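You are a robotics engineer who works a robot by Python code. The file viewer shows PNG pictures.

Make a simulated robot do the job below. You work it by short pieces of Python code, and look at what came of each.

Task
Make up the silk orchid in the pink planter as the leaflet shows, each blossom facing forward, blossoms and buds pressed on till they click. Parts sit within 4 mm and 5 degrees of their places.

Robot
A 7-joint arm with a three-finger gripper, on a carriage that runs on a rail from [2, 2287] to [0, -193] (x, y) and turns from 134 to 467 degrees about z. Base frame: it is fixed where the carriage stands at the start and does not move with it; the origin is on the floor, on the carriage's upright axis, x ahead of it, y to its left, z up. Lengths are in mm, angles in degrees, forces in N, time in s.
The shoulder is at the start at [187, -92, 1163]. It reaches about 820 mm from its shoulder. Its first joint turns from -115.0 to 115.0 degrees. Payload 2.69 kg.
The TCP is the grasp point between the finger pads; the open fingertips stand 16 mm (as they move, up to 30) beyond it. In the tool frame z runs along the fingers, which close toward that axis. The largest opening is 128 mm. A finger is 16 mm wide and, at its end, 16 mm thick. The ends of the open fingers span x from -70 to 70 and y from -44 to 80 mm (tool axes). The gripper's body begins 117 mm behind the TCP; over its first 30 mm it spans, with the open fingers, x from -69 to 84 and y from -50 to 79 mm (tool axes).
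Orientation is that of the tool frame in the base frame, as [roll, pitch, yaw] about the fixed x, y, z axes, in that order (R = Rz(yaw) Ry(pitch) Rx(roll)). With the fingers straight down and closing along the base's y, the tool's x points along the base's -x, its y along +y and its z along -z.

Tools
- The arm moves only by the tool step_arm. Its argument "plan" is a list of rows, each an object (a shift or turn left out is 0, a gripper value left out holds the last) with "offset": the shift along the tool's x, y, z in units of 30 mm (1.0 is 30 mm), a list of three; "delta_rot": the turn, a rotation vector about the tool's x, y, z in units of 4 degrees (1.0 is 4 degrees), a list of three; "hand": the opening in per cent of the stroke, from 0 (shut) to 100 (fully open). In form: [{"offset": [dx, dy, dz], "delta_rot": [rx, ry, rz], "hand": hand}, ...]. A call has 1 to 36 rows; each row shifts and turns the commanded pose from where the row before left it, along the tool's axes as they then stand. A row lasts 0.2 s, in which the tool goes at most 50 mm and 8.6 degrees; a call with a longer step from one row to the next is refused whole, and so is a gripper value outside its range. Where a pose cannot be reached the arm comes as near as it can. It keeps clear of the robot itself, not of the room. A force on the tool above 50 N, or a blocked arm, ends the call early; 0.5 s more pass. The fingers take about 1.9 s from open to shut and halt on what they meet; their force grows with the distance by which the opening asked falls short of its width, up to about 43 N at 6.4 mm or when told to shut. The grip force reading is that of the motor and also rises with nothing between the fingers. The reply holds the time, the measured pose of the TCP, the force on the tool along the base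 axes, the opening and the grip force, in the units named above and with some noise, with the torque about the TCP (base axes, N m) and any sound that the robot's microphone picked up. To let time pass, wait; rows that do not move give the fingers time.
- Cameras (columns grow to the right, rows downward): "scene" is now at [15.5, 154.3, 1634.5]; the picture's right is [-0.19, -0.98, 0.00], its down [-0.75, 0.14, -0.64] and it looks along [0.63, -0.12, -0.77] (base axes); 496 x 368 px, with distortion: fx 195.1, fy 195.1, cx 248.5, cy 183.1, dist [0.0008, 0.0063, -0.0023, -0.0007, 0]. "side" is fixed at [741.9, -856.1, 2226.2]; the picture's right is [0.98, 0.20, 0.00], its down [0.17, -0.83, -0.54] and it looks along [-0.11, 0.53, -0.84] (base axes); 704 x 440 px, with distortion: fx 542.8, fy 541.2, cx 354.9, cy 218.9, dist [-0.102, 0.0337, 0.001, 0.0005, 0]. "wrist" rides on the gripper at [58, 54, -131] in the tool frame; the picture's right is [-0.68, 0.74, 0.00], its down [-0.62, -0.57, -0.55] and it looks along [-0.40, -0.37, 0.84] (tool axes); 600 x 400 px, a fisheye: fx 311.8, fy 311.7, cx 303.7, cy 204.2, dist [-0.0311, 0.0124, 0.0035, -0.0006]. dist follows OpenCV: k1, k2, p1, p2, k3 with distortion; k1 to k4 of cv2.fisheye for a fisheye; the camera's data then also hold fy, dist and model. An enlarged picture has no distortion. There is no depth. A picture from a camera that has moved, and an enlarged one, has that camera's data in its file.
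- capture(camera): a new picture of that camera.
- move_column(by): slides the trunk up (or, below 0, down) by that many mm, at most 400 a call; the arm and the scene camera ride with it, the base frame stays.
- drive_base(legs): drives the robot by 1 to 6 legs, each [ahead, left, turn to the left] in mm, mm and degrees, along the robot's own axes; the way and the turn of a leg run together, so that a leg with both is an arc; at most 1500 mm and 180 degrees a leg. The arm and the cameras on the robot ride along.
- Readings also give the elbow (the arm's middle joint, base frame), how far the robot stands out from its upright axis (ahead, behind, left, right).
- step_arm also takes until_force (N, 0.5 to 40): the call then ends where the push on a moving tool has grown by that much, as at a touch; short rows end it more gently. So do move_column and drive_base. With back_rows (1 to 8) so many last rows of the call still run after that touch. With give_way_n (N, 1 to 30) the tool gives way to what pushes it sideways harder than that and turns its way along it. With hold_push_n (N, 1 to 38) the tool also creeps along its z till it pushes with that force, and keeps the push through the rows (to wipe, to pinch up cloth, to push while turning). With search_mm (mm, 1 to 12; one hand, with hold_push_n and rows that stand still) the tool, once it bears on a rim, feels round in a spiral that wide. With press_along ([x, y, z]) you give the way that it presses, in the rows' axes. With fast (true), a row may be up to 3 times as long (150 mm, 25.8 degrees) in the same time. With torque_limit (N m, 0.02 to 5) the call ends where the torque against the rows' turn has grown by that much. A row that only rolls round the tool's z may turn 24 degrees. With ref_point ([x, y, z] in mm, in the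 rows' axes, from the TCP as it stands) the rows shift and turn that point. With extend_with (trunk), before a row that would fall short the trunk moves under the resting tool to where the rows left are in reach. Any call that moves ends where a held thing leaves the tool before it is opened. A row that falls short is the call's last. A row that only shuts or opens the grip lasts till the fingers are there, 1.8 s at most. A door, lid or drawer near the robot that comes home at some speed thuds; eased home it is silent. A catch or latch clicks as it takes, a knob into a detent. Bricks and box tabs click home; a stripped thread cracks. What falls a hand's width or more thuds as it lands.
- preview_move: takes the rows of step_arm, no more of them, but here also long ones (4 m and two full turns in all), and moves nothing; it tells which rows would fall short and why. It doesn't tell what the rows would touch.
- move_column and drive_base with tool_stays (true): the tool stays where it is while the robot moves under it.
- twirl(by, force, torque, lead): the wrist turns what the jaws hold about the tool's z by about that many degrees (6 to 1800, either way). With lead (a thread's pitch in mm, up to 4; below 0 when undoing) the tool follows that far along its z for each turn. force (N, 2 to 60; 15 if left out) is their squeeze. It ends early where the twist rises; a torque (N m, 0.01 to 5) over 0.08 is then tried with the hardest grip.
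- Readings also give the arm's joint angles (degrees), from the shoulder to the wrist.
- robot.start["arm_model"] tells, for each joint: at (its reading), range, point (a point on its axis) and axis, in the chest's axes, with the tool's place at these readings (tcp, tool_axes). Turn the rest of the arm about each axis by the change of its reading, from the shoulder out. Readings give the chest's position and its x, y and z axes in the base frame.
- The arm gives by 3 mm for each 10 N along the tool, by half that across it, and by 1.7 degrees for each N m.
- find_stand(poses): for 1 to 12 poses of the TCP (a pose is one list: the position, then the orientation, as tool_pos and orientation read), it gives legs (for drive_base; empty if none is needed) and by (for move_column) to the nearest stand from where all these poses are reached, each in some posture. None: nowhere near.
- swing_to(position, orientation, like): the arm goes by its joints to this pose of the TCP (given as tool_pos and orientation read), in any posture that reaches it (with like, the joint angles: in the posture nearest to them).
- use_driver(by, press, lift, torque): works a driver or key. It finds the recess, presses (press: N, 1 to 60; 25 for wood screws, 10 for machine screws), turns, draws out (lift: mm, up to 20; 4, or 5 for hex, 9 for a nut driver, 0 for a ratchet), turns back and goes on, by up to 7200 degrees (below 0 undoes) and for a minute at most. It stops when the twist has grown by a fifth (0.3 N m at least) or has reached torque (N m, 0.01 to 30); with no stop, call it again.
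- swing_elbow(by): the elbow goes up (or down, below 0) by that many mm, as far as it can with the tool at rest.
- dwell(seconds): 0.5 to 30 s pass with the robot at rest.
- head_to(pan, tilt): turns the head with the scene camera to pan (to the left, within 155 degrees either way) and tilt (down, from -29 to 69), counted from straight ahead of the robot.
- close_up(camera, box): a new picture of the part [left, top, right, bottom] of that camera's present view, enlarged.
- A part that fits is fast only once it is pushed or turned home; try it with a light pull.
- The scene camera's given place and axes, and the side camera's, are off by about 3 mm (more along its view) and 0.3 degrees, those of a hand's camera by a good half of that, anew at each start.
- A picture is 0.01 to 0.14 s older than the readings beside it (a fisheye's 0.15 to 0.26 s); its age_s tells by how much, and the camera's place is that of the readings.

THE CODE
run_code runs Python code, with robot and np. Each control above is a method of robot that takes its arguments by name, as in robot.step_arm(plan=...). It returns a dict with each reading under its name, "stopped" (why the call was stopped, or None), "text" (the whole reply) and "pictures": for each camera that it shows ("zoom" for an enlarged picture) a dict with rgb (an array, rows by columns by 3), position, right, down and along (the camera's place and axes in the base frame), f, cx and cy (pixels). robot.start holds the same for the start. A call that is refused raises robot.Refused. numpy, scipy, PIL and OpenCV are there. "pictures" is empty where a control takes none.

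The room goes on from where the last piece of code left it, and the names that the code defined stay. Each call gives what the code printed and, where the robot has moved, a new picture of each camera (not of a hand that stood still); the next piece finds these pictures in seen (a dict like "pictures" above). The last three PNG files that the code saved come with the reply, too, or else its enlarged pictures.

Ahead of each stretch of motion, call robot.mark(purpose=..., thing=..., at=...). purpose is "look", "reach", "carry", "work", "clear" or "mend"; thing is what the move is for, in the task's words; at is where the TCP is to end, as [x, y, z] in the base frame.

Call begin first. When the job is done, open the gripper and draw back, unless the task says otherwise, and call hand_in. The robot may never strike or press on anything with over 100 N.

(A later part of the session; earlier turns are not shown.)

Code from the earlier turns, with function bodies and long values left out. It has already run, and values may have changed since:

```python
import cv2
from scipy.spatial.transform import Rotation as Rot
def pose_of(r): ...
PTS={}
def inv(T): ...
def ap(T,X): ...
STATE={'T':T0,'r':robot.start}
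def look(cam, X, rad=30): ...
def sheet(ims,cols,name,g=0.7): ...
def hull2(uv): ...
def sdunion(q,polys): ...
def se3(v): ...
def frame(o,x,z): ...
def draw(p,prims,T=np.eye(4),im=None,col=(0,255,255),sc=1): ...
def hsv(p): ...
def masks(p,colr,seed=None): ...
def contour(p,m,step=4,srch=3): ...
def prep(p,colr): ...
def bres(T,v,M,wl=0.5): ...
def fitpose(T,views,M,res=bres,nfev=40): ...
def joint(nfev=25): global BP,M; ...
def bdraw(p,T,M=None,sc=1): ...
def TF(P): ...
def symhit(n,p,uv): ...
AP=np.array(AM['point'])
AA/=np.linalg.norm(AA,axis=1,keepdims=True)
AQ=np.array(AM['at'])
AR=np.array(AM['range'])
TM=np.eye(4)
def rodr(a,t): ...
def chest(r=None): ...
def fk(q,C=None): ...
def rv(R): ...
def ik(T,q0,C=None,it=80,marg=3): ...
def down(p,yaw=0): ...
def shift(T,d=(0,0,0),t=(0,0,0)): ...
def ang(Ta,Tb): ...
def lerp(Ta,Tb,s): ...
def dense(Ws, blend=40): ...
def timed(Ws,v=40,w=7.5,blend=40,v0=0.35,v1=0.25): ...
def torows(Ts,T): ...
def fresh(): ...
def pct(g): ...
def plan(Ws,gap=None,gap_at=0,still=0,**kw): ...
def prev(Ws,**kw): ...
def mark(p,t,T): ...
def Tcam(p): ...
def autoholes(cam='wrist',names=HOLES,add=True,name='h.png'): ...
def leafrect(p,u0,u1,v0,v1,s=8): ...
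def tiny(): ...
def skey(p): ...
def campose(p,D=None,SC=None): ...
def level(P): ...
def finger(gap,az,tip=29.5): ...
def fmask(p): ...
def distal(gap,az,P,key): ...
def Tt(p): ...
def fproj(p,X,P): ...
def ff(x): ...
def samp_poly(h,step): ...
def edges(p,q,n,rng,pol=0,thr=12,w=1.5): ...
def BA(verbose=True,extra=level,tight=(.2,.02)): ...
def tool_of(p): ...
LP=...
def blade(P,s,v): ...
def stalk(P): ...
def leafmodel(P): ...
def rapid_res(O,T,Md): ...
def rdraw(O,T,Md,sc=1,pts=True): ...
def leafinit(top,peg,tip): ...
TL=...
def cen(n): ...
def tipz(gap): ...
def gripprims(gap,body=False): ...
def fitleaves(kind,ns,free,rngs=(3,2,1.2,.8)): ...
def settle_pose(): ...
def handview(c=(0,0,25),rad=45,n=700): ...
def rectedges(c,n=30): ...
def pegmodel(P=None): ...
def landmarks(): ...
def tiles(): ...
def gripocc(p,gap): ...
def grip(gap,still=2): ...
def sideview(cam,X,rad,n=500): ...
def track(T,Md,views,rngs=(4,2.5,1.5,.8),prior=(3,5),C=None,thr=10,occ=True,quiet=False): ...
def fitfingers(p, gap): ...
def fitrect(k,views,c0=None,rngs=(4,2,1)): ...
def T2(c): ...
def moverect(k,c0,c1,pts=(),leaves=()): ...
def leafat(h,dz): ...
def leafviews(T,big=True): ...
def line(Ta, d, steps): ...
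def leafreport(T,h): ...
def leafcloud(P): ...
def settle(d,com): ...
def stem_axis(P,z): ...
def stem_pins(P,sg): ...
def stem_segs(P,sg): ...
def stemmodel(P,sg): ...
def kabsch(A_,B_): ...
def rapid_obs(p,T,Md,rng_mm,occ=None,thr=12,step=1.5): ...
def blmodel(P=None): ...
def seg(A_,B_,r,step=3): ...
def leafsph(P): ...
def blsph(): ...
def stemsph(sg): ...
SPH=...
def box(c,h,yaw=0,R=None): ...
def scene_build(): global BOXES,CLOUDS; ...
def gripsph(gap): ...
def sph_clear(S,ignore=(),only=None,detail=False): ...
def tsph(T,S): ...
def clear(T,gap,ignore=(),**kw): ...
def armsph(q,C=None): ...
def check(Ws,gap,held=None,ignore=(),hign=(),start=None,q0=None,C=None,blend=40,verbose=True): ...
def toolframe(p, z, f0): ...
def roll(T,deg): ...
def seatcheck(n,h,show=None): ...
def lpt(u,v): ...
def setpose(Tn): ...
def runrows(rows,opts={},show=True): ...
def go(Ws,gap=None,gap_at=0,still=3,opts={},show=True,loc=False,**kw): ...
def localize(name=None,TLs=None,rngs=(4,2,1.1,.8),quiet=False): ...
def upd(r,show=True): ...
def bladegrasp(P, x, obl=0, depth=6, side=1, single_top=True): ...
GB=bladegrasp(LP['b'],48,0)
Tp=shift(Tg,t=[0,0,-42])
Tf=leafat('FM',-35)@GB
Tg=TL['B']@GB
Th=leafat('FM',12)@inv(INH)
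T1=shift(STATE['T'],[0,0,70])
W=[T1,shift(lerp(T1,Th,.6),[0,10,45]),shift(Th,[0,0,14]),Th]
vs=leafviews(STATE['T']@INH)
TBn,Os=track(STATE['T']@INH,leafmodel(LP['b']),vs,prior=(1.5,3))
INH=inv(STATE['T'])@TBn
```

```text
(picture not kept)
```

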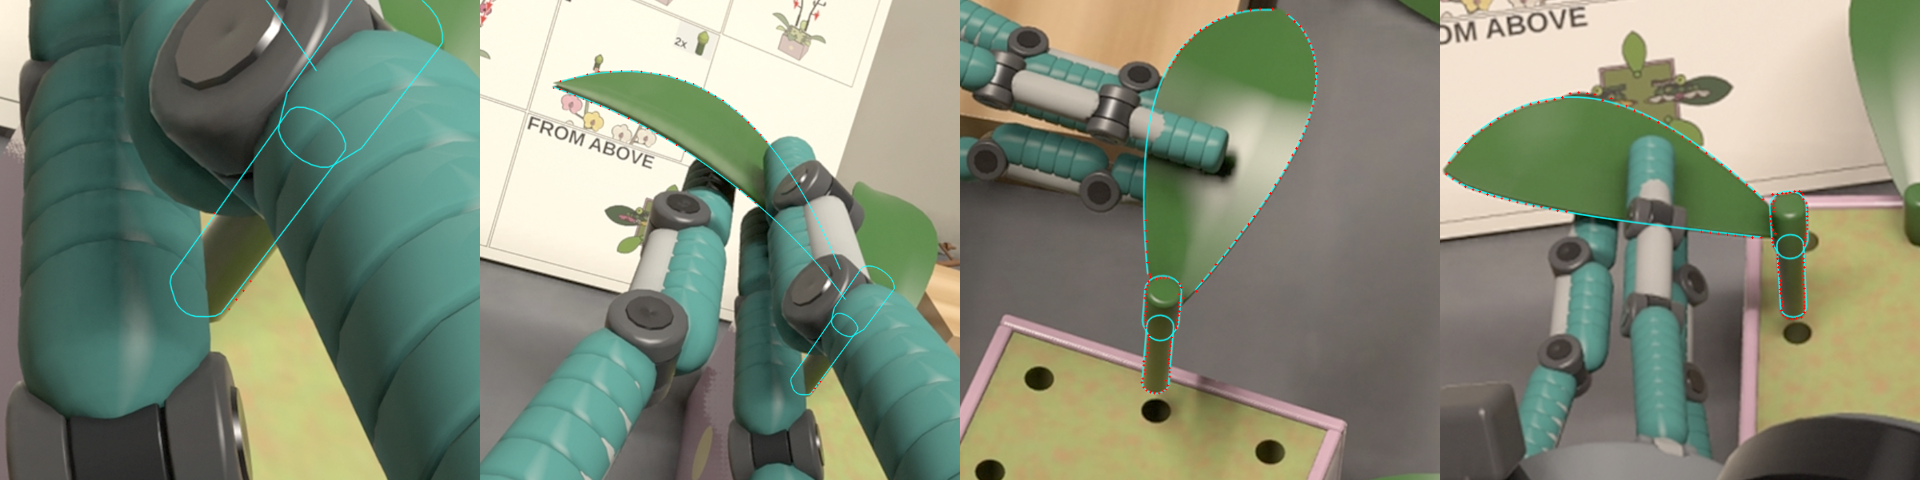

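```python
autoholes('side',['FL','FM','FR','R','B'],False,None);autoholes('scene',['FL','FM','FR','R','B'],False,None)
ims=[]
for u,v in((110,50),(60,130),(165,130)):
    p=look('wrist',lpt(u,v),62)
    if p: ims.append(leafrect(p,u-35,u+35,v-45,v+45,8))
sheet(ims,3,'b.png',1)
def insert_leaf(h,force=5,first=4):
    Tb=leafat(h,0)@inv(INH)
    Ts=[lerp(STATE['T'],shift(Tb,[0,0,first]),s) for s in(.4,.8,1)]+line(Tb,[0,0,-1],list(np.arange(-2,7,2))+list(np.arange(10,30,4))+list(np.arange(28,40.1,1.5)))
    r=runrows(torows(Ts,STATE['T']),{'until_force':force});print('depth',PTS[h][2]-ap(STATE['T']@INH,[0,0,-59.6])[2])
insert_leaf('FM')
vs=leafviews(STATE['T']@INH)[1:];TBn,Os=track(STATE['T']@INH,leafmodel(LP['b']),vs,prior=(1.5,3));leafreport(TBn,'FM')
sheet([cv2.resize(rdraw(O,TBn,leafmodel(LP['b'])),(480,480)) for O in Os],3,'a.png')
```

```text
[('FL', [0.1, -0.1], 10.71), ('FM', [0.79, 0.3], 11.45), ('FR', [0.14, -0.12], 10.71), ('R', [0.13, -0.12], 10.72), ('B', [0.12, -0.09], 10.72)]
[('B', [-0.14, -0.15], 10.74)]
t 63.8 pos [613.8, 134.7, 883.3] F [-1.0, 1.5, 1.6] M [0.05, 0.07, -0.06] gap 14.5 gf 40.1 q [55, -113, 99, 72, 99, -104, 136] 
STOPPED stopped in row 22: the force on the tool changed by as much as was asked; the commanded pose now lies on the row's line, as far along as the tool got
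depth 36.258236758362045
   track: moved [-0.42  0.58  0.53 -0.26  0.16  0.15] sd [0.15 0.14 0.27 0.14 0.18 0.15] med 0.76 n 246
FM top-hole [ 0.47 -0.07 23.87] tip depth 35.725847603328134 rot err [-0.62 -0.6   0.62]
at 64 s; pictures: scene, wrist, side, b.png, z.png, a.png
```

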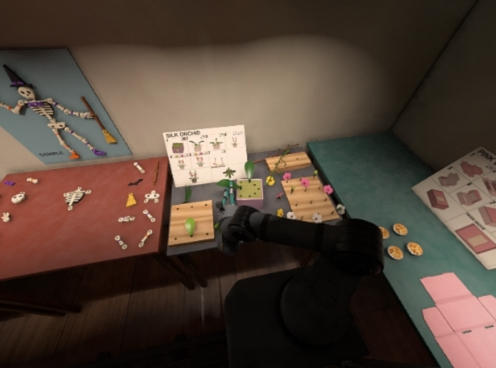

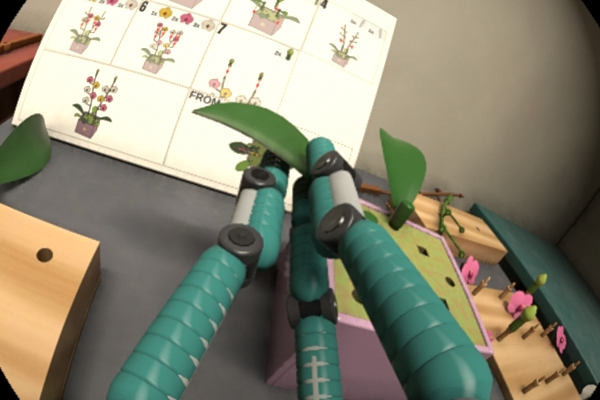

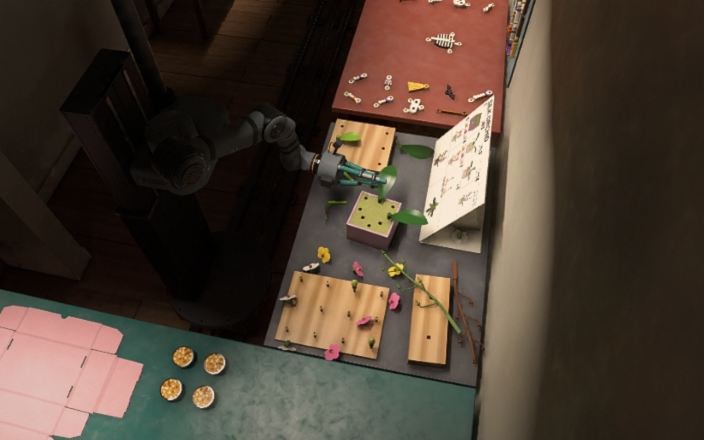

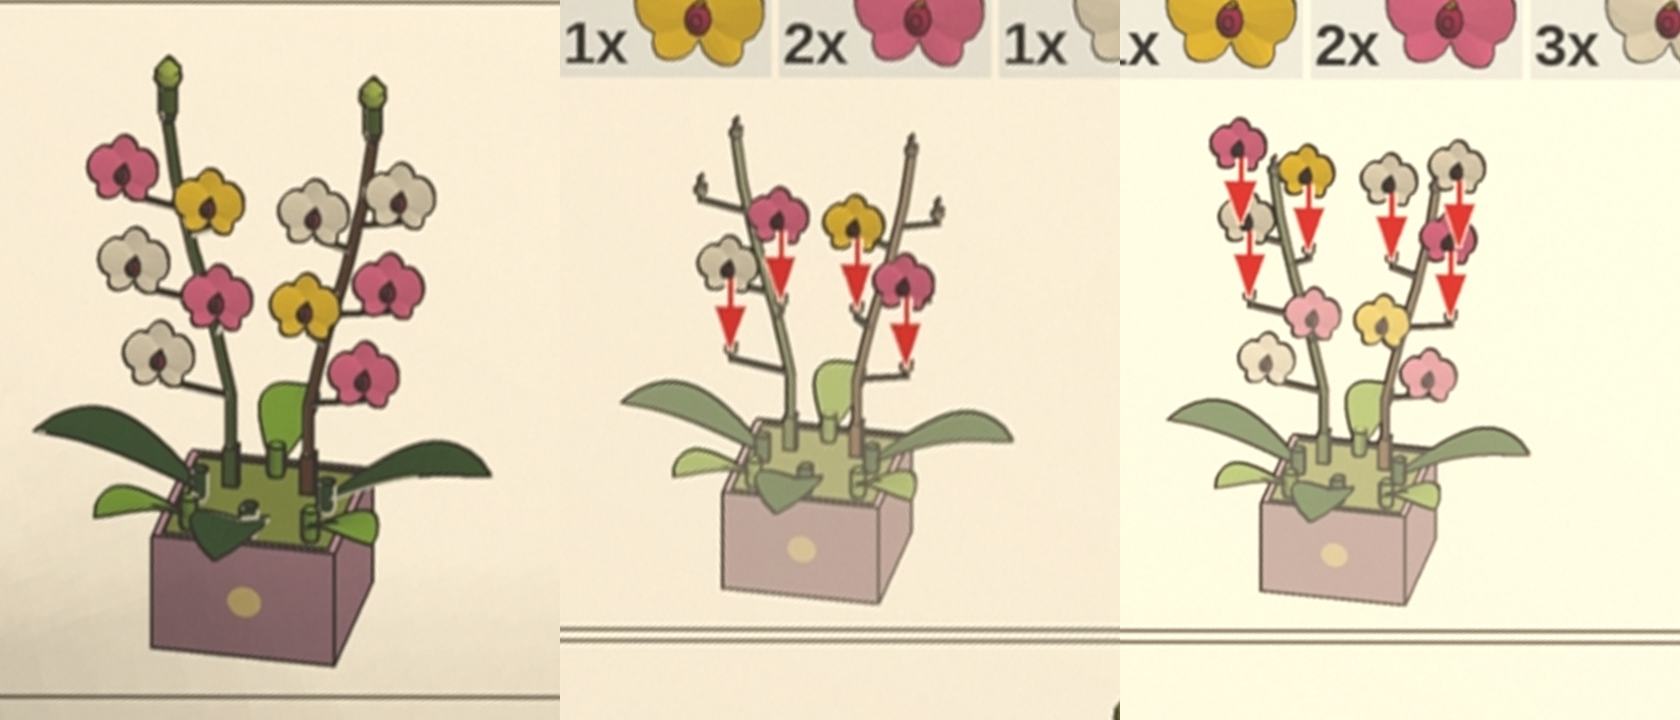

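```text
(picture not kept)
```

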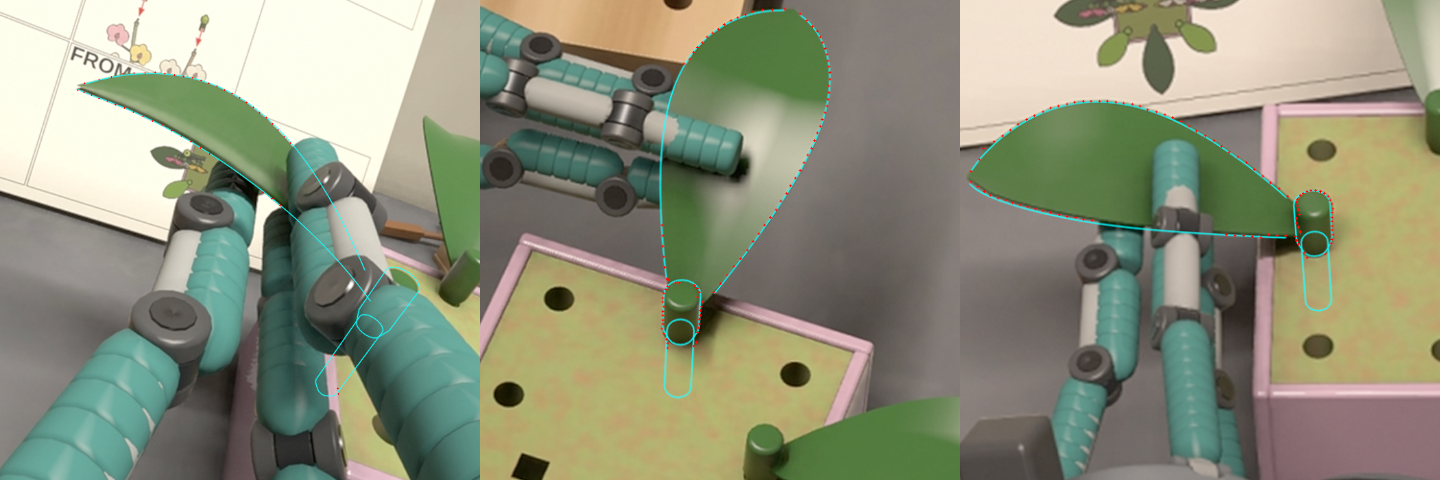

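```python
TL['B']=TBn
vs=leafviews(TL['C'])[1:];TL['C'],Os=track(TL['C'],leafmodel(LP['b']),vs,prior=(1,2));scene_build()
GC=bladegrasp(LP['b'],48,0);Tg=TL['C']@GC;Tp=shift(Tg,t=[0,0,-42])
def pl(T): return [float(v) for v in np.r_[T[:3,3],Rot.from_matrix(T[:3,:3]).as_euler('xyz',degrees=True)]]
print(clear(Tg,28,detail=True),ap(Tg,[0,0,-280]));print(robot.find_stand(poses=[pl(Tp),pl(Tg)])['text'])
def chest_at(y,z=None): C=chest();C[1,3]=y;C[2,3]=z or C[2,3];return C
for y in(250,300,350,400): print(y,[np.round(ik(T,[0,0,60,70,150,-40,24],chest_at(y))[0]) for T in(Tg,)],[round(ik(T,[0,0,60,70,150,-40,24],chest_at(y))[1],1) for T in(Tp,Tg)])
T1=shift(STATE['T'],t=[0,0,-48]);T2_=shift(T1,[-15,0,95]);mark('clear','big leaf',T2_)
check([T1,T2_],30,blend=10)
runrows([{'hand':pct(29)},{'offset':[0,0,0]}],show=False)
go([T1,T2_],v=[16,35],blend=10,still=0)
```

```text
track: moved [ 0.42  0.08  0.15 -0.39  0.01 -0.33] sd [0.19 0.24 0.35 0.29 0.26 0.26] med 0.68 n 273
{'table': 8.6, 'C': 2.0} [ 718.01  495.43 1055.67]
legs: None
by: None
250 [array([-21.,   0.,  79.,  60., 161., -61.,  67.])] [np.float64(57.4), np.float64(51.8)]
300 [array([-18.,   1.,  79.,  60., 161., -61.,  63.])] [np.float64(46.6), np.float64(41.1)]
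350 [array([-14.,   2.,  79.,  59., 161., -61.,  58.])] [np.float64(37.1), np.float64(31.8)]
400 [array([-11.,   3.,  80.,  57., 161., -61.,  54.])] [np.float64(29.0), np.float64(24.0)]
  leg 0 {'hand': (2.1, 'planter', 0.66)}
  leg 1 {'hand': (14.8, 'B', 1.1)}
  ik err 0.1 q [  66. -131.   79.   93.  107. -107.  139.]
t 66.8 pos [551.8, 143.4, 976.3] F [0.1, 0.1, 0.0] M [-0.02, 0.02, -0.01] gap 29.1 gf 0.0 q [58, -125, 78, 97, 110, -108, 143] 
   pose [551.08 141.77 977.8 ] err [-0.1   0.23 -0.44] [ 0.02  0.13 -0.07]
at 67 s; pictures: scene, wrist, side, z.png
```

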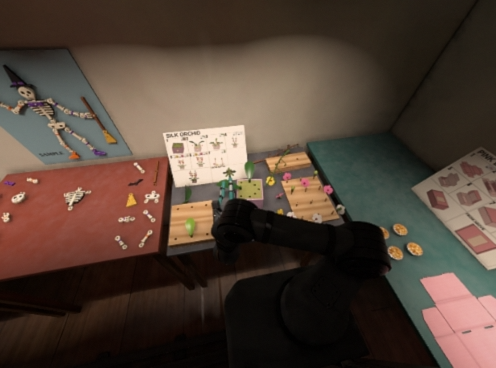

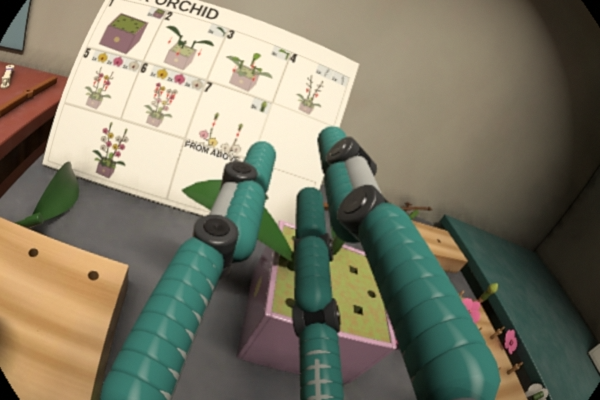

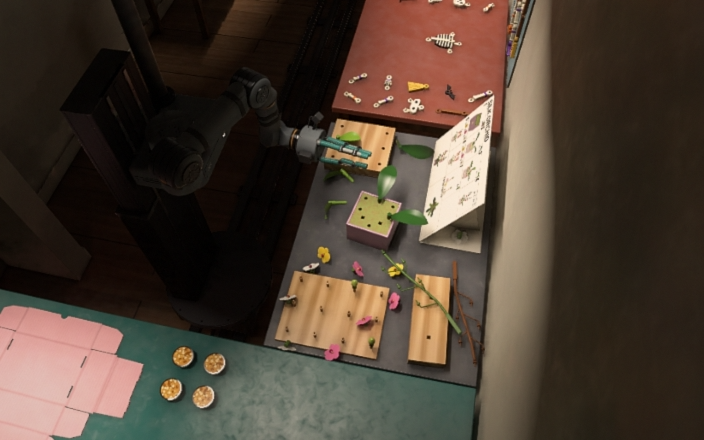

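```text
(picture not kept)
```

```python
for x in (660,680,700,715,730,745):
    print(x,robot.find_stand(poses=[pl(down([x,0,830],0))])['text'].replace('\n',' '))
def tilted(p,az,el,f0=(0,0,1)):
    f=np.array([np.cos(np.radians(az))*np.cos(np.radians(el)),np.sin(np.radians(az))*np.cos(np.radians(el)),np.sin(np.radians(el))]);return toolframe(p,-f,f0)
for x in (860,880,900,920,940):
    T=tilted([x,0,820],180,45);print(x,ap(T,[0,0,-280]),robot.find_stand(poses=[pl(T)])['text'].replace('\n',' '))
def gik(T,C=None,n=14,seed=0):
    rng=np.random.default_rng(seed);out=[]
    for i in range(n):
        q0=np.array([rng.uniform(-60,60),rng.uniform(-60,60),70,60,rng.uniform(-160,160),rng.uniform(-150,150),rng.uniform(-150,150)]);q,e=ik(T,q0,C,it=60);out.append((round(e,1),q.round().tolist()))
    return sorted(out)
print(gik(Tg,chest_at(450))[:4])
for x_,obl in((48,0),(40,0),(34,0),(40,-10),(48,-10),(48,-20)):
    G=bladegrasp(LP['b'],x_,obl);T=TL['C']@G;print(x_,obl,ap(T,[0,0,-280]),robot.find_stand(poses=[pl(T)])['text'].replace('\n',' '),clear(leafat('R',-35)@G,28,('C',),detail=True))
tiny()
```

```text
660 legs: [[0.0, 0.0, 30.0]] by: 0.0
680 legs: [[0.0, 0.0, 30.0]] by: 0.0
700 legs: [[0.0, 0.0, 30.0]] by: 0.0
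715 legs: None by: None
730 legs: None by: None
745 legs: None by: None
860 [ 662.01    0.   1017.99] legs: [[0.0, 0.0, 30.0]] by: -100.0
880 [ 682.01    0.   1017.99] legs: [[0.0, 0.0, 30.0]] by: -100.0
900 [ 702.01    0.   1017.99] legs: [[0.0, 0.0, 30.0]] by: -100.0
920 [ 722.01    0.   1017.99] legs: None by: None
940 [ 742.01    0.   1017.99] legs: None by: None
[(np.float64(6.2), [0.0, -6.0, 85.0, 44.0, -50.0, 69.0, -169.0]), (np.float64(6.2), [0.0, -6.0, 85.0, 44.0, -50.0, 69.0, -169.0]), (np.float64(6.2), [0.0, -6.0, 85.0, 44.0, -50.0, 69.0, -169.0]), (np.float64(6.2), [0.0, -6.0, 85.0, 44.0, -50.0, 69.0, -169.0])]
48 0 [ 718.01  495.43 1055.67] legs: None by: None {'planter': 6.6}
40 0 [ 709.34  496.63 1055.51] legs: None by: None {'planter': -0.9}
34 0 [ 702.7   497.86 1055.23] legs: [[0.5, 524.1, 0.0], [0.0, 0.0, 30.0]] by: -100.0 {'planter': -5.6}
40 -10 [ 657.43  503.19 1049.73] legs: [[0.5, 524.1, 0.0], [0.0, 0.0, 30.0]] by: -100.0 {'planter': -7.3, 'peg11': 3.7}
48 -10 [ 665.68  499.1  1051.33] legs: [[0.5, 524.1, 0.0], [0.0, 0.0, 30.0]] by: -100.0 {'planter': -3.3, 'peg11': 10.5}
48 -20 [ 614.53  498.62 1038.88] legs: [[0.4, 449.1, 0.0], [0.0, 0.0, 30.0]] by: -100.0 {'planter': -11.3, 'U1': 0.0, 'peg11': 12.0, 'peg21': 6.3}
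at 67 s; pictures: scene, wrist, side, z.png
```

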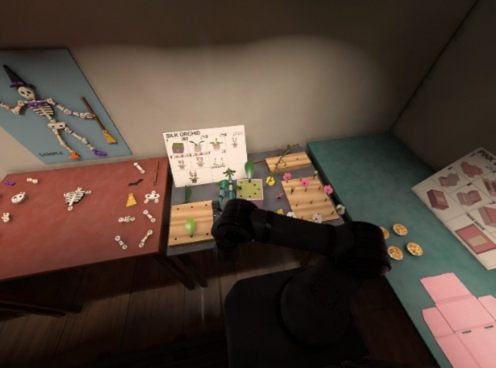

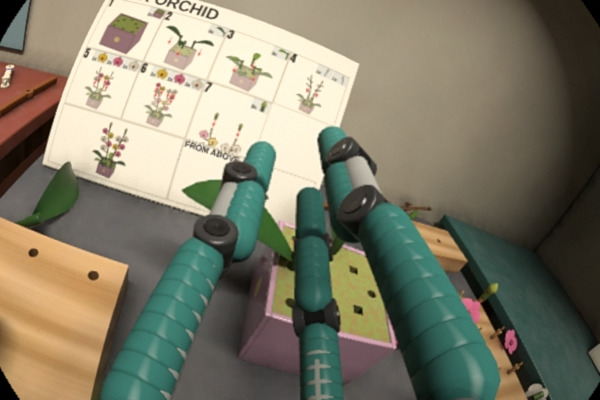

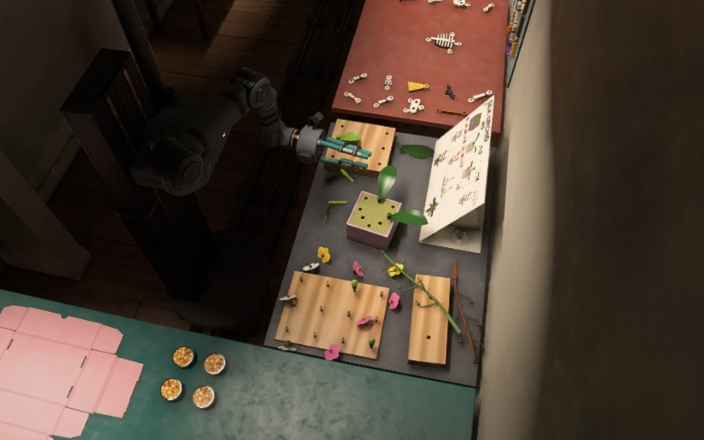

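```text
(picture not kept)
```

```python
def pk1(a_,p,q):
    p=p-a_*(a_@p);q=q-a_*(a_@q);return np.arctan2(a_@np.cross(p,q),p@q)
def wrap(x): return (x+180)%360-180
_u=AP[3]-AP[2];_f=AP[5]-AP[3];_h=np.cross(AA[2],[0,0,1.]);_h/=np.linalg.norm(_h);LU=np.linalg.norm(_u-AA[2]*(_u@AA[2]));LF=np.linalg.norm(_f-AA[2]*(_f@AA[2]));_th0=np.degrees(pk1(AA[2],_u,_f))
def aik(T,C=None,j1s=np.arange(-110,111,7.5),marg=4,j4min=28):
    C=chest() if C is None else C;Tc=inv(C)@T;w=ap(Tc,[0,0,-280]);out=[]
    for j1 in j1s:
        R1=rodr(AA[0],np.radians(j1-AQ[0]));w1_=R1.T@(w-AP[0])+AP[0]-AP[2];d2=np.radians(0)+pk1(AA[1],_h,w1_);j2=wrap(AQ[1]+np.degrees(d2))
        if abs(j2)>135-marg: continue
        R2=rodr(AA[1],d2);w2_=R2.T@w1_;c=(w2_@w2_-LU**2-LF**2)/(2*LU*LF)
        if abs(c)>1: continue
        d4=np.degrees(np.arccos(c))-_th0;j4=AQ[3]+d4
        if not j4min<j4<147-marg: continue
        R4=rodr(AA[3],np.radians(d4));d3=pk1(AA[2],_u+R4@_f,w2_);j3=AQ[2]+np.degrees(d3)
        if not -18+marg<j3<155-marg: continue
        Rw=(R1@R2@rodr(AA[2],d3)@R4).T@Tc[:3,:3]@TM[:3,:3].T;a5,a6,a7=AA[4:];v=Rw@a7;k=a5@a6
        al=(a5@v-k*(a6@a7))/(1-k*k);be=((a6@a7)-k*(a5@v))/(1-k*k);g2=(1-al*al-be*be-2*al*be*k)/(1-k*k)
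        if g2<0: continue
        for sg in(1,-1):
            z=al*a5+be*a6+sg*np.sqrt(g2)*np.cross(a5,a6);d6=pk1(a6,a7,z);d5=pk1(a5,z,v);R7=(rodr(a5,d5)@rodr(a6,d6)).T@Rw;d7=pk1(a7,a6,R7@a6)
            q=np.r_[j1,j2,j3,j4,wrap(AQ[4:]+np.degrees([d5,d6,d7]))];m=np.minimum(q-AR[:,0],AR[:,1]-q);m[3]=min(m[3],j4-j4min+marg)
            if m.min()>marg: out.append((float(m.min()),q))
    out.sort(key=lambda r:-r[0]);return out
s_=aik(STATE['T']);print(_th0,len(s_),s_[0],fk(s_[0][1])[0][:3,3]-STATE['T'][:3,3])
for x in(700,715,725,735):
    T=down([x,0,880],0);r=robot.preview_move(plan=torows([lerp(STATE['T'],T,s) for s in np.linspace(.1,1,10)],STATE['T']));s_=aik(T,j4min=17);print(x,r['text'][:200],s_[0][1] if s_ else None)
for x_,obl,top in((48,0,True),(56,-8,True),(60,-12,True),(48,0,False),(56,-8,False)):
    G=bladegrasp(LP['b'],x_,obl,single_top=top);T=TL['C']@G;print(x_,obl,top,ap(T,[0,0,-280]),clear(leafat('R',-35)@G,28,('C',),detail=True))
    for y in(330,400,480,560):
        s_=aik(T,chest_at(y));print('    ',y,[(round(m),q.round().tolist()) for m,q in s_[:1]])
tiny()
```

```text
103.81417700549642 23 (28.671761510989526, array([  25.  ,  -99.04,   78.09,  118.33, -134.94,  113.17,  -88.29])) [-0.01 -0.    0.  ]
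700 would fall short: row 9, 10 (row 9: joint 7 at its end (1 is at the shoulder); short by 10.0 mm and 6.0 degrees; another posture of the arm reaches the last pose; with extend_with the robot looks for  [  2.5   -3.33  65.27  62.03 -16.61  61.65 -15.78]
715 would fall short: row 9, 10 (row 9: joint 7 at its end (1 is at the shoulder); short by 15.0 mm and 9.0 degrees; another posture of the arm reaches the last pose; with extend_with the robot looks for  [  2.5   -3.31  69.27  52.77 -18.64  68.03 -17.84]
725 would fall short: row 9, 10 (row 9: joint 7 at its end (1 is at the shoulder); short by 17.0 mm and 10.0 degrees; another posture of the arm reaches the last pose; with extend_with the robot looks for [  2.5   -3.29  72.62  45.09 -20.41  73.33 -19.63]
735 would fall short: row 9, 10 (row 9: joint 7 at its end (1 is at the shoulder); short by 19.0 mm and 11.0 degrees; another posture of the arm reaches the last pose; with extend_with the robot looks for [  2.5   -3.28  77.25  34.62 -22.98  80.6  -22.21]
48 0 True [ 718.01  495.43 1055.67] {'planter': 6.6}
     330 []
     400 []
     480 []
     560 []
56 -8 True [ 684.34  495.36 1054.08] {'planter': 5.3}
     330 [(11, [-5.0, -13.0, 85.0, 45.0, -51.0, 68.0, -161.0])]
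     400 [(14, [-5.0, -5.0, 80.0, 57.0, -52.0, 57.0, -158.0])]
     480 [(12, [2.0, -5.0, 79.0, 61.0, -54.0, 51.0, -160.0])]
     560 [(13, [2.0, 5.0, 79.0, 59.0, 151.0, -47.0, 37.0])]
60 -12 True [ 667.55  492.37 1052.29] {'planter': 4.4}
     330 [(19, [-5.0, -13.0, 80.0, 56.0, -53.0, 57.0, -153.0])]
     400 [(22, [-5.0, -5.0, 77.0, 66.0, -56.0, 47.0, -150.0])]
     480 [(22, [-5.0, 5.0, 76.0, 69.0, 142.0, -41.0, 48.0])]
     560 [(24, [2.0, 5.0, 76.0, 67.0, 140.0, -37.0, 41.0])]
48 0 False [ 717.42  490.08 1058.32] {'Y1': 12.9}
     330 []
     400 [(5, [-5.0, -4.0, 91.0, 29.0, -51.0, 82.0, 3.0])]
     480 [(13, [2.0, -4.0, 88.0, 37.0, -50.0, 73.0, 3.0])]
     560 [(9, [2.0, 5.0, 90.0, 33.0, -50.0, 72.0, -5.0])]
56 -8 False [ 684.17  489.98 1056.73] {}
     330 [(25, [-12.0, -3.0, 83.0, 49.0, -51.0, 64.0, 19.0])]
     400 [(34, [-5.0, -4.0, 79.0, 58.0, -52.0, 56.0, 22.0])]
     480 [(37, [2.0, -5.0, 78.0, 61.0, -54.0, 50.0, 20.0])]
     560 [(35, [10.0, -5.0, 79.0, 59.0, -53.0, 48.0, 14.0])]
at 67 s; pictures: scene, wrist, side, z.png
```

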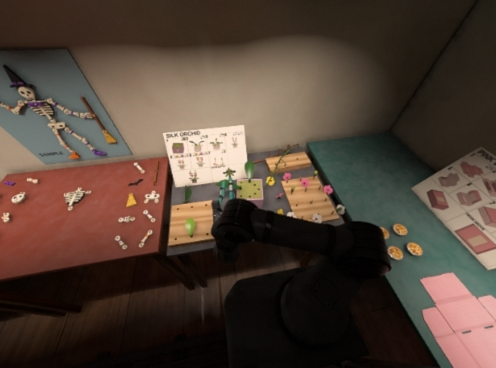

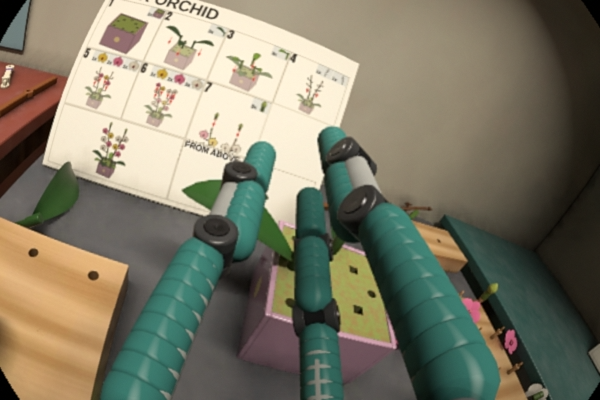

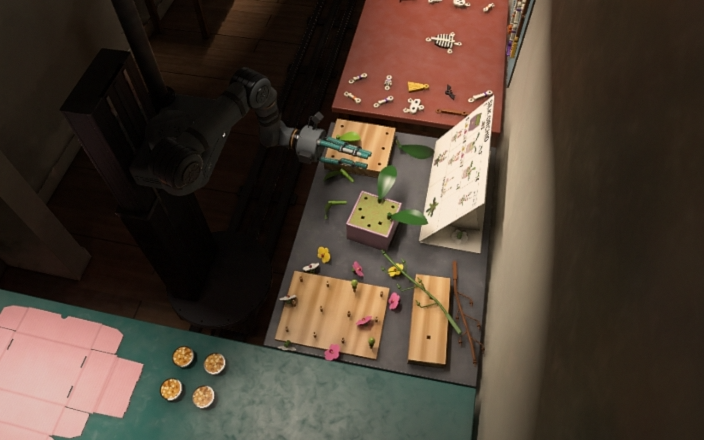

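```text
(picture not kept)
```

```python
def dp(Ts,Cs,q0=None,j1s=np.arange(-110,111,5.),marg=5):
    # best continuous joint path; returns its least margin and the joints at the ends
    prevs=[(99.,np.array(q0,float),None)] if q0 is not None else None
    for T,C in zip(Ts,Cs):
        S=aik(T,C,j1s,marg)
        if prevs is None: prevs=[(m,q,q) for m,q in S];continue
        if not S or not prevs: return None
        Q=np.array([p[1] for p in prevs]);Mm=np.array([p[0] for p in prevs]);new=[]
        for m,q in S:
            d=np.abs(Q-q).max(1);ok=d<32
            if ok.any(): i=np.where(ok)[0][(Mm-d*.02)[ok].argmax()];new.append((min(m,Mm[i]),q,prevs[i][2]))
        prevs=new
    if not prevs: return None
    prevs.sort(key=lambda p:-p[0]);out=[];seen=set()
    for m,q,qs in prevs:
        if np.sign(q[5]) not in seen: seen.add(np.sign(q[5]));out.append((round(m),q.round().tolist(),None if qs is None else qs.round().tolist()))
    return out
def dpath(Ws,ys,q0=None,z=None,step=9):
    Ts=[];Cs=[]
    for A_,B_,ya,yb in zip(Ws,Ws[1:],ys,ys[1:]):
        n=int(max(ang(A_,B_)/step,np.linalg.norm(A_[:3,3]-B_[:3,3]-[0,ya-yb,0])/45,1))+1
        for s in np.linspace(0,1,n+1)[(1 if Ts else 0):]: Ts.append(lerp(A_,B_,s));Cs.append(chest_at(ya+(yb-ya)*s,z))
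    return dp(Ts,Cs,q0)
for x_,obl,top,y in((60,-12,True,480),(58,-8,True,520),(56,-8,False,400),(52,-5,False,400)):
    G=bladegrasp(LP['b'],x_,obl,single_top=top);T=TL['C']@G;Tf=leafat('R',10)@G
    print(x_,obl,top,'go',dpath([shift(STATE['T'],[0,y,0]),T],[y,y],STATE['r']['joint angles']),'\n    carry',dpath([T,shift(T,[-30,0,150]),shift(T,[-30,60-y,150]),Tf,shift(Tf,[0,0,-45])],[y,y,60,60,60]))
tiny()
```

```text
60 -12 True go [(19, [-5.0, 5.0, 76.0, 69.0, 142.0, -41.0, 48.0], None)] 
    carry [(14, [35.0, -2.0, 107.0, 48.0, 8.0, 137.0, -102.0], [-5.0, 5.0, 76.0, 69.0, 142.0, -41.0, 48.0])]
58 -8 True go [(12, [0.0, 3.0, 79.0, 60.0, 152.0, -48.0, 40.0], None)] 
    carry [(7, [35.0, -0.0, 103.0, 58.0, 14.0, 129.0, -100.0], [0.0, 3.0, 79.0, 60.0, 152.0, -48.0, 40.0])]
56 -8 False go [(19, [-10.0, 2.0, 79.0, 58.0, -52.0, 55.0, 21.0], None), (7, [-15.0, 9.0, 80.0, 57.0, 157.0, -55.0, -132.0], None)] 
    carry [(31, [35.0, -1.0, 102.0, 58.0, -73.0, -129.0, -6.0], [-10.0, 2.0, 79.0, 58.0, -52.0, 55.0, 21.0])]
52 -5 False go [(19, [-10.0, 2.0, 82.0, 51.0, -51.0, 63.0, 16.0], None)] 
    carry [(28, [40.0, -7.0, 101.0, 63.0, -73.0, -124.0, -9.0], [-10.0, 2.0, 82.0, 51.0, -51.0, 63.0, 16.0])]
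at 67 s; pictures: z.png
```

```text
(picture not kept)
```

```python
GC=bladegrasp(LP['b'],54,-6,single_top=False);Tg=TL['C']@GC;Tp=shift(Tg,t=[0,0,-42]);print(clear(Tg,28,detail=True))
def body(fn,**kw):
    tiny();r=upd(fn(**kw));settle_pose();setpose(lerp(STATE['T'],pose_of(r),.35));print('   chest',r['chest position'],'base',r['robot x, y, heading'],r['stopped'] or '');return r
mark('reach','big leaf',Tg)
body(robot.drive_base,legs=[[0,400,0]])
W=[shift(Tp,t=[0,0,-50]),Tp];check(W+[Tg],28,blend=[40,5]);prev(W+[Tg])
```

```text
{'table': 6.4, 'C': 4.3}
t 69.1 pos [552.6, 543.3, 976.3] F [0.2, -0.1, 0.7] M [-0.02, 0.01, -0.08] gap 29.1 gf 0.1 q [58, -125, 79, 97, 110, -108, 143] 
   chest [1.3, 400.6, 1183.9] base [0.1, 397.4, 0.3] 
  leg 0 {'hand': (32.3, 'red', 0.88)}
  leg 1 {'hand': (13.2, 'C', 1.95)}
  leg 2 {'hand': (4.3, 'C', 2.41)}
  ik err 5.8 q [ -14.    8.   81.   53.  161.  -60. -132.]
24 rows: every row is in reach
at 69 s; pictures: scene, wrist, side, z.png
```

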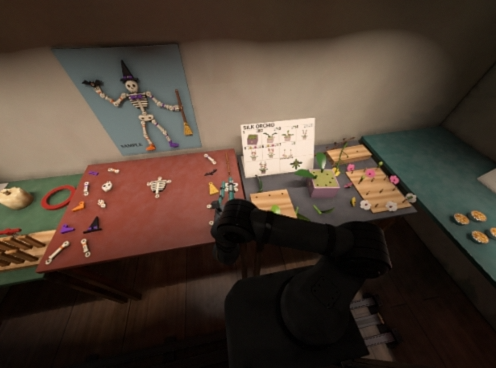

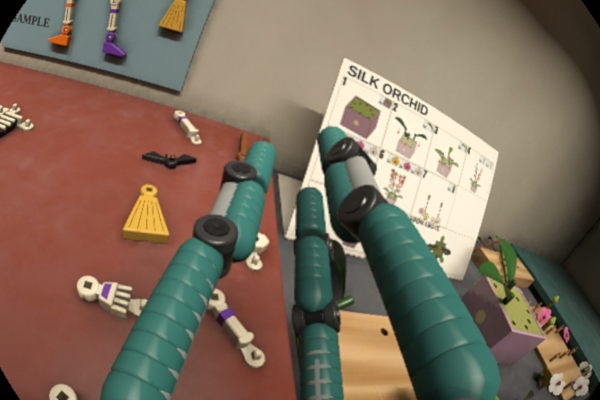

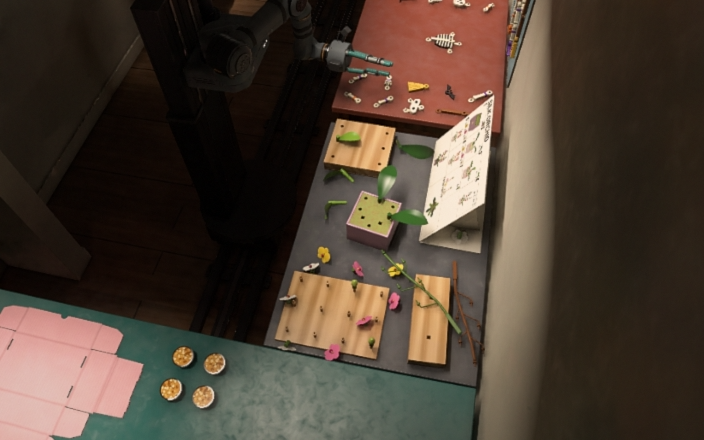

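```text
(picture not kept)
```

```python
seatcheck('B','FM');scene_build()
W=[shift(Tp,t=[0,0,-85]),Tp];go(W,v=[35,20],w=7,blend=50,loc=True)
vs=leafviews(TL['C'])[1:];TL['C'],Os=track(TL['C'],leafmodel(LP['b']),vs,prior=(1.5,2))
sheet([cv2.resize(rdraw(O,TL['C'],leafmodel(LP['b'])),(480,480)) for O in Os],4,'a.png')
```

```text
FM top-hole [ 0.2   1.34 23.84] tip depth 35.570961393088055 rot err [-3.17 -3.33 -0.35]
t 73.0 pos [654.2, 460.1, 937.4] F [1.0, -0.1, 0.5] M [0.03, 0.04, 0.0] gap 29.1 gf 0.1 q [-14, 9, 37, 120, 64, -4, -26] {'out of reach, approached as far as the arm can': "row 16 (row 16: the arm can't take that pose from this posture; short by 3.0 mm and 3.0 degrees)"}
   off the aim by [-52.64  74.09  92.75]
   seen: shift [-1.32  2.31  0.26] [ 0.47 -0.12  0.05] sd [0.09 0.15 0.42] n 384 / 407 L:6 SL:20 br:27 lr:126 lr1:24 lr2:24 lr3:14 lr4:25 sr:118
   pose [652.96 461.51 937.59] err [-53.96  76.4   93.  ] [ 32.15 -27.69 -23.42]
   track: moved [-0.13 -0.21  0.07  1.26  0.29  0.55] sd [0.06 0.17 0.11 0.18 0.08 0.17] med 0.78 n 294
at 73 s; pictures: scene, wrist, side, z.png, a.png
```

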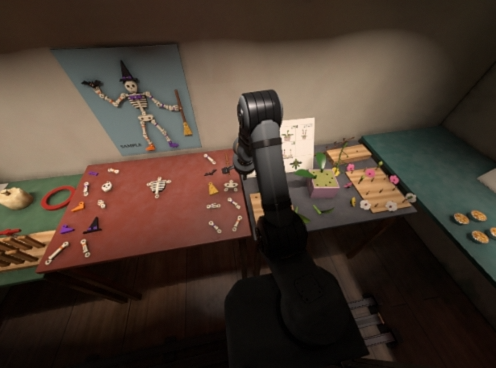

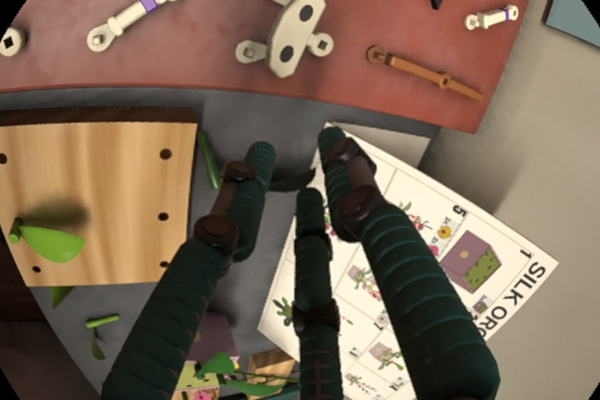

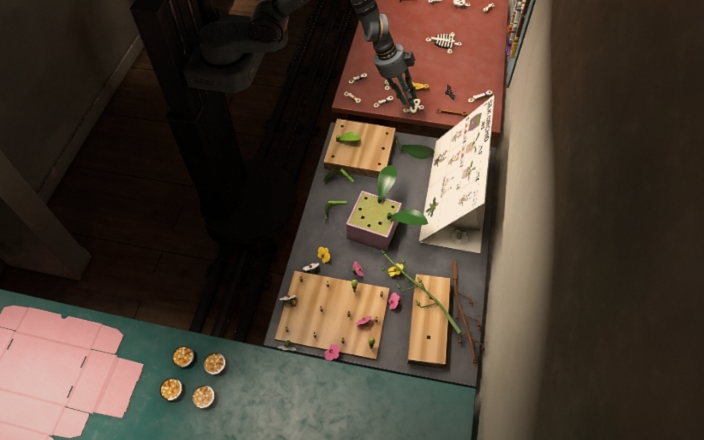

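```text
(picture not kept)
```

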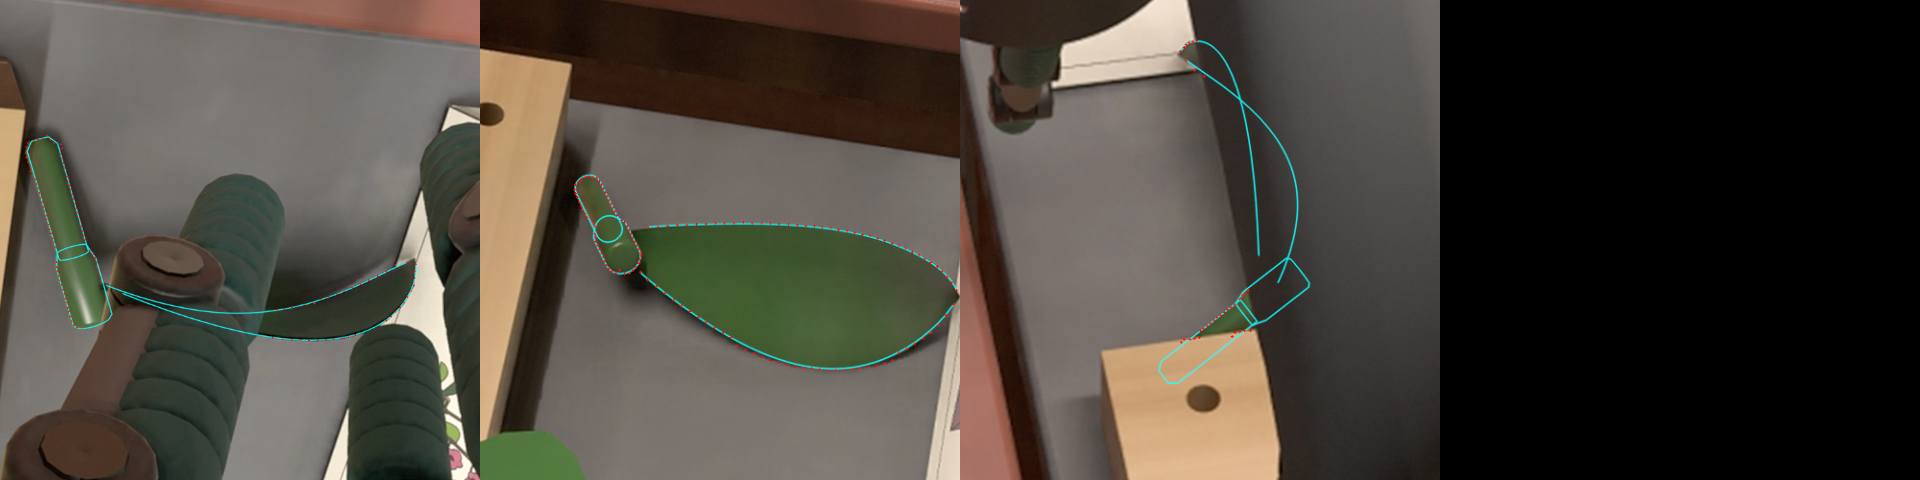

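```python
def okrows(rows):
    rr=[{k:v for k,v in w.items() if k!='hand'} for w in rows if 'offset' in w and (np.any(w['offset']) or np.any(w.get('delta_rot',0)))]
    if not rr: return True,''
    if len(rr)>36:
        P=np.eye(4);Ts=[]
        for w in rr: P=P@se3(np.r_[np.array(w['offset'])*30,np.array(w.get('delta_rot',[0,0,0]))*4]);Ts.append(P)
        rr=torows([Ts[i] for i in np.unique(np.linspace(0,len(Ts)-1,36).round().astype(int))],np.eye(4))
    t=robot.preview_move(plan=rr)['text'];return t.startswith('every row'),t
def go(Ws,gap=None,gap_at=0,still=3,opts={},show=True,loc=False,**kw):
    rows=plan(Ws,gap,gap_at,still,**kw);ok,t=okrows(rows)
    if not ok: tiny();raise RuntimeError(t)
    r=runrows(rows,opts,show)
    if loc: localize()
    if show: print('   pose',STATE['T'][:3,3],'err',STATE['T'][:3,3]-Ws[-1][:3,3],np.degrees(rv(STATE['T'][:3,:3]@Ws[-1][:3,:3].T)))
    return r
scene_build();Tg=TL['C']@GC;Tp=shift(Tg,t=[0,0,-42])
W=[shift(Tp,t=[0,0,-50]),Tp];print(okrows(plan(W,v=[35,20],w=6,blend=40)),[q.round() for m,q in aik(Tp)[:2]]);tiny()
```

```text
(False, 'would fall short: row 8 (row 8: joint 5 at its end (1 is at the shoulder); short by 8.0 mm and 4.0 degrees; another posture of the arm reaches the last pose; with extend_with the robot looks for a place from which the rows are in reach)') [array([-12.,   4.,  74.,  59., -49.,  61.,  15.]), array([ -5.,  -6.,  74.,  59., -49.,  62.,  17.])]
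at 73 s; pictures: scene, wrist, side, z.png
```

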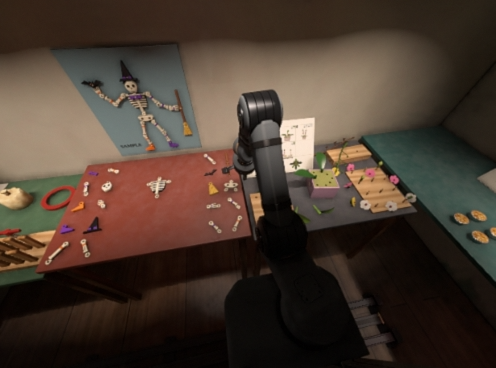

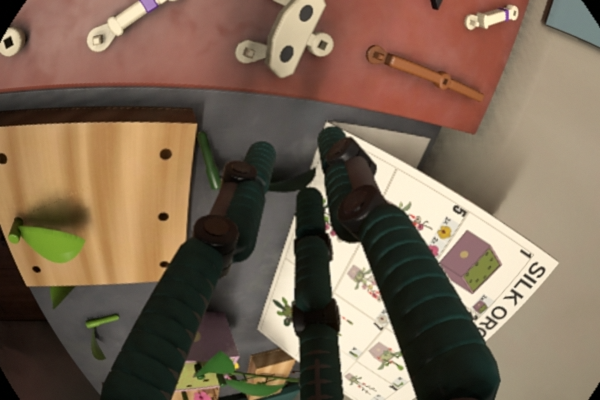

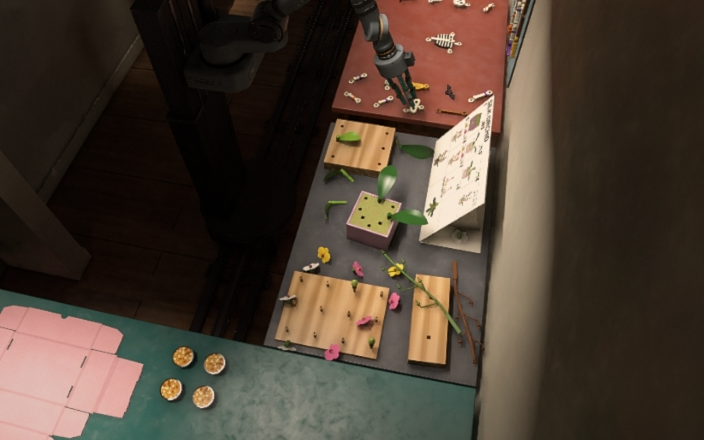

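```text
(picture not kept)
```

```python
def jcheck(q1,gap,held=None,ignore=(),q0=None,C=None):
    q0=np.array(STATE['r']['joint angles'] if q0 is None else q0);out={}
    for s in np.linspace(0,1,25):
        q=q0+(q1-q0)*s;T=fk(q,C)[0];res={'hand':clear(T,gap,ignore),'arm':sph_clear(armsph(q,C),ignore)}
        if held is not None: res['held']=sph_clear(tsph(T,held),ignore)
        for k,v in res.items():
            if v[0]<out.get(k,(999,))[0]: out[k]=(round(float(v[0]),1),v[1],round(float(s),2))
    return out
def swing(T,q,gap=None,held=None,ignore=(),need=15):
    c=jcheck(np.array(q),STATE['r']['finger_gap'],held,ignore);print('   swing',c)
    if min(v[0] for v in c.values())<need: tiny();raise RuntimeError('swing too close')
    return body(robot.swing_to,position=pl(T)[:3],orientation=pl(T)[3:],like=[float(v) for v in q])
Tq=shift(Tp,t=[0,0,-25]);q=aik(Tq)[0][1];swing(Tq,q)
go([Tp],v=15,loc=True)
vs=leafviews(TL['C'])[1:3];TL['C'],Os=track(TL['C'],leafmodel(LP['b']),vs,prior=(1,1.5))
sheet([cv2.resize(rdraw(O,TL['C'],leafmodel(LP['b'])),(480,480)) for O in Os],4,'a.png')
```

```text
swing {'hand': (-14.2, 'red', 0.83), 'arm': (219.0, 'leaflet', 1.0)}
Traceback (most recent call last):
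  File "code68", line 14, in <module>
    Tq=shift(Tp,t=[0,0,-25]);q=aik(Tq)[0][1];swing(Tq,q)
                                             ~~~~~^^^^^^
  File "code68", line 12, in swing
    if min(v[0] for v in c.values())<need: tiny();raise RuntimeError('swing too close')
                                                  ^^^^^^^^^^^^^^^^^^^^^^^^^^^^^^^^^^^^^
RuntimeError: swing too close
at 73 s; pictures: z.png
```

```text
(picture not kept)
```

```python
Tq=shift(Tp,t=[0,0,-60]);best=[]
for s in (.25,.4,.6,1):
    for dz in (0,25):
        T=shift(lerp(STATE['T'],Tq,s),[0,0,dz]);S=[q for m,q in aik(T) if q[5]>0 and abs(q[0]+12)<8]
        if S: c=jcheck(S[0],29);print(s,dz,S[0].round(),c);best.append((s,dz,T,S[0],c['hand'][0]))
s,dz,T,q,c=[b_ for b_ in best if b_[4]>35][-1];print(s,dz)
swing(T,q)
go([shift(Tp,t=[0,0,-40]),Tp],v=[30,15],loc=True)
vs=leafviews(TL['C'])[1:3];TL['C'],Os=track(TL['C'],leafmodel(LP['b']),vs,prior=(1,1.5))
sheet([cv2.resize(rdraw(O,TL['C'],leafmodel(LP['b'])),(480,480)) for O in Os],4,'a.png')
```

```text
0.25 0 [-12.   6.  42. 108. -37.  17.  58.] {'hand': (49.6, 'red', 0.83), 'arm': (308.9, 'red', 0.92)}
0.25 25 [-12.   6.  38. 108. -31.  21.  50.] {'hand': (60.5, 'red', 0.0), 'arm': (309.8, 'red', 0.0)}
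0.4 0 [ -5.  -5.  45. 100. -37.  28.  50.] {'hand': (43.3, 'red', 0.79), 'arm': (306.1, 'red', 1.0)}
0.4 25 [ -5.  -5.  42. 100. -34.  32.  45.] {'hand': (60.5, 'red', 0.0), 'arm': (309.8, 'red', 0.0)}
0.6 0 [ -5.  -6.  51.  89. -39.  41.  37.] {'hand': (34.5, 'red', 0.79), 'arm': (292.3, 'leaflet', 1.0)}
0.6 25 [ -5.  -6.  48.  89. -38.  45.  34.] {'hand': (51.9, 'red', 0.67), 'arm': (304.8, 'leaflet', 1.0)}
1 0 [-12.   1.  66.  62. -49.  67.  13.] {'hand': (10.3, 'red', 0.83), 'arm': (240.6, 'leaflet', 1.0)}
1 25 [-12.   1.  63.  63. -49.  70.  10.] {'hand': (29.5, 'red', 0.79), 'arm': (252.7, 'leaflet', 1.0)}
0.6 25
   swing {'hand': (51.9, 'red', 0.67), 'arm': (304.8, 'leaflet', 1.0)}
t 75.7 pos [683.8, 429.6, 939.8] F [-0.2, -0.3, 0.9] M [0.02, 0.0, 0.02] gap 29.1 gf 0.0 q [-8, -2, 48, 89, -37, 45, 32] 
   chest [0.3, 398.8, 1184.8] base [0.1, 397.4, 0.3] 
t 77.7 pos [705.1, 385.4, 845.7] F [0.19, 0.36, -0.07] M [0.01, 0.0, 0.04] gap 29.1 gf 0.1 q [-8, -1, 73, 60, -49, 61, 17] 
   seen: shift [-1.1   0.69 -0.86] [ 0.08 -0.17  0.04] sd [0.13 0.29 0.43] n 342 / 403 B:14 FL:24 FM:14 FR:24 L:11 R:24 SL:20 SR:20 br:36 lr:85 lr2:24 lr3:22 sr:24
   pose [705.01 384.45 844.38] err [-1.69  0.66 -0.66] [ 0.06 -0.27 -0.02]
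   track: moved [-0.18 -0.09 -0.49 -0.   -0.01 -0.06] sd [0.04 0.14 0.08 0.14 0.08 0.16] med 0.97 n 284
at 78 s; pictures: scene, wrist, side, z.png, a.png
```

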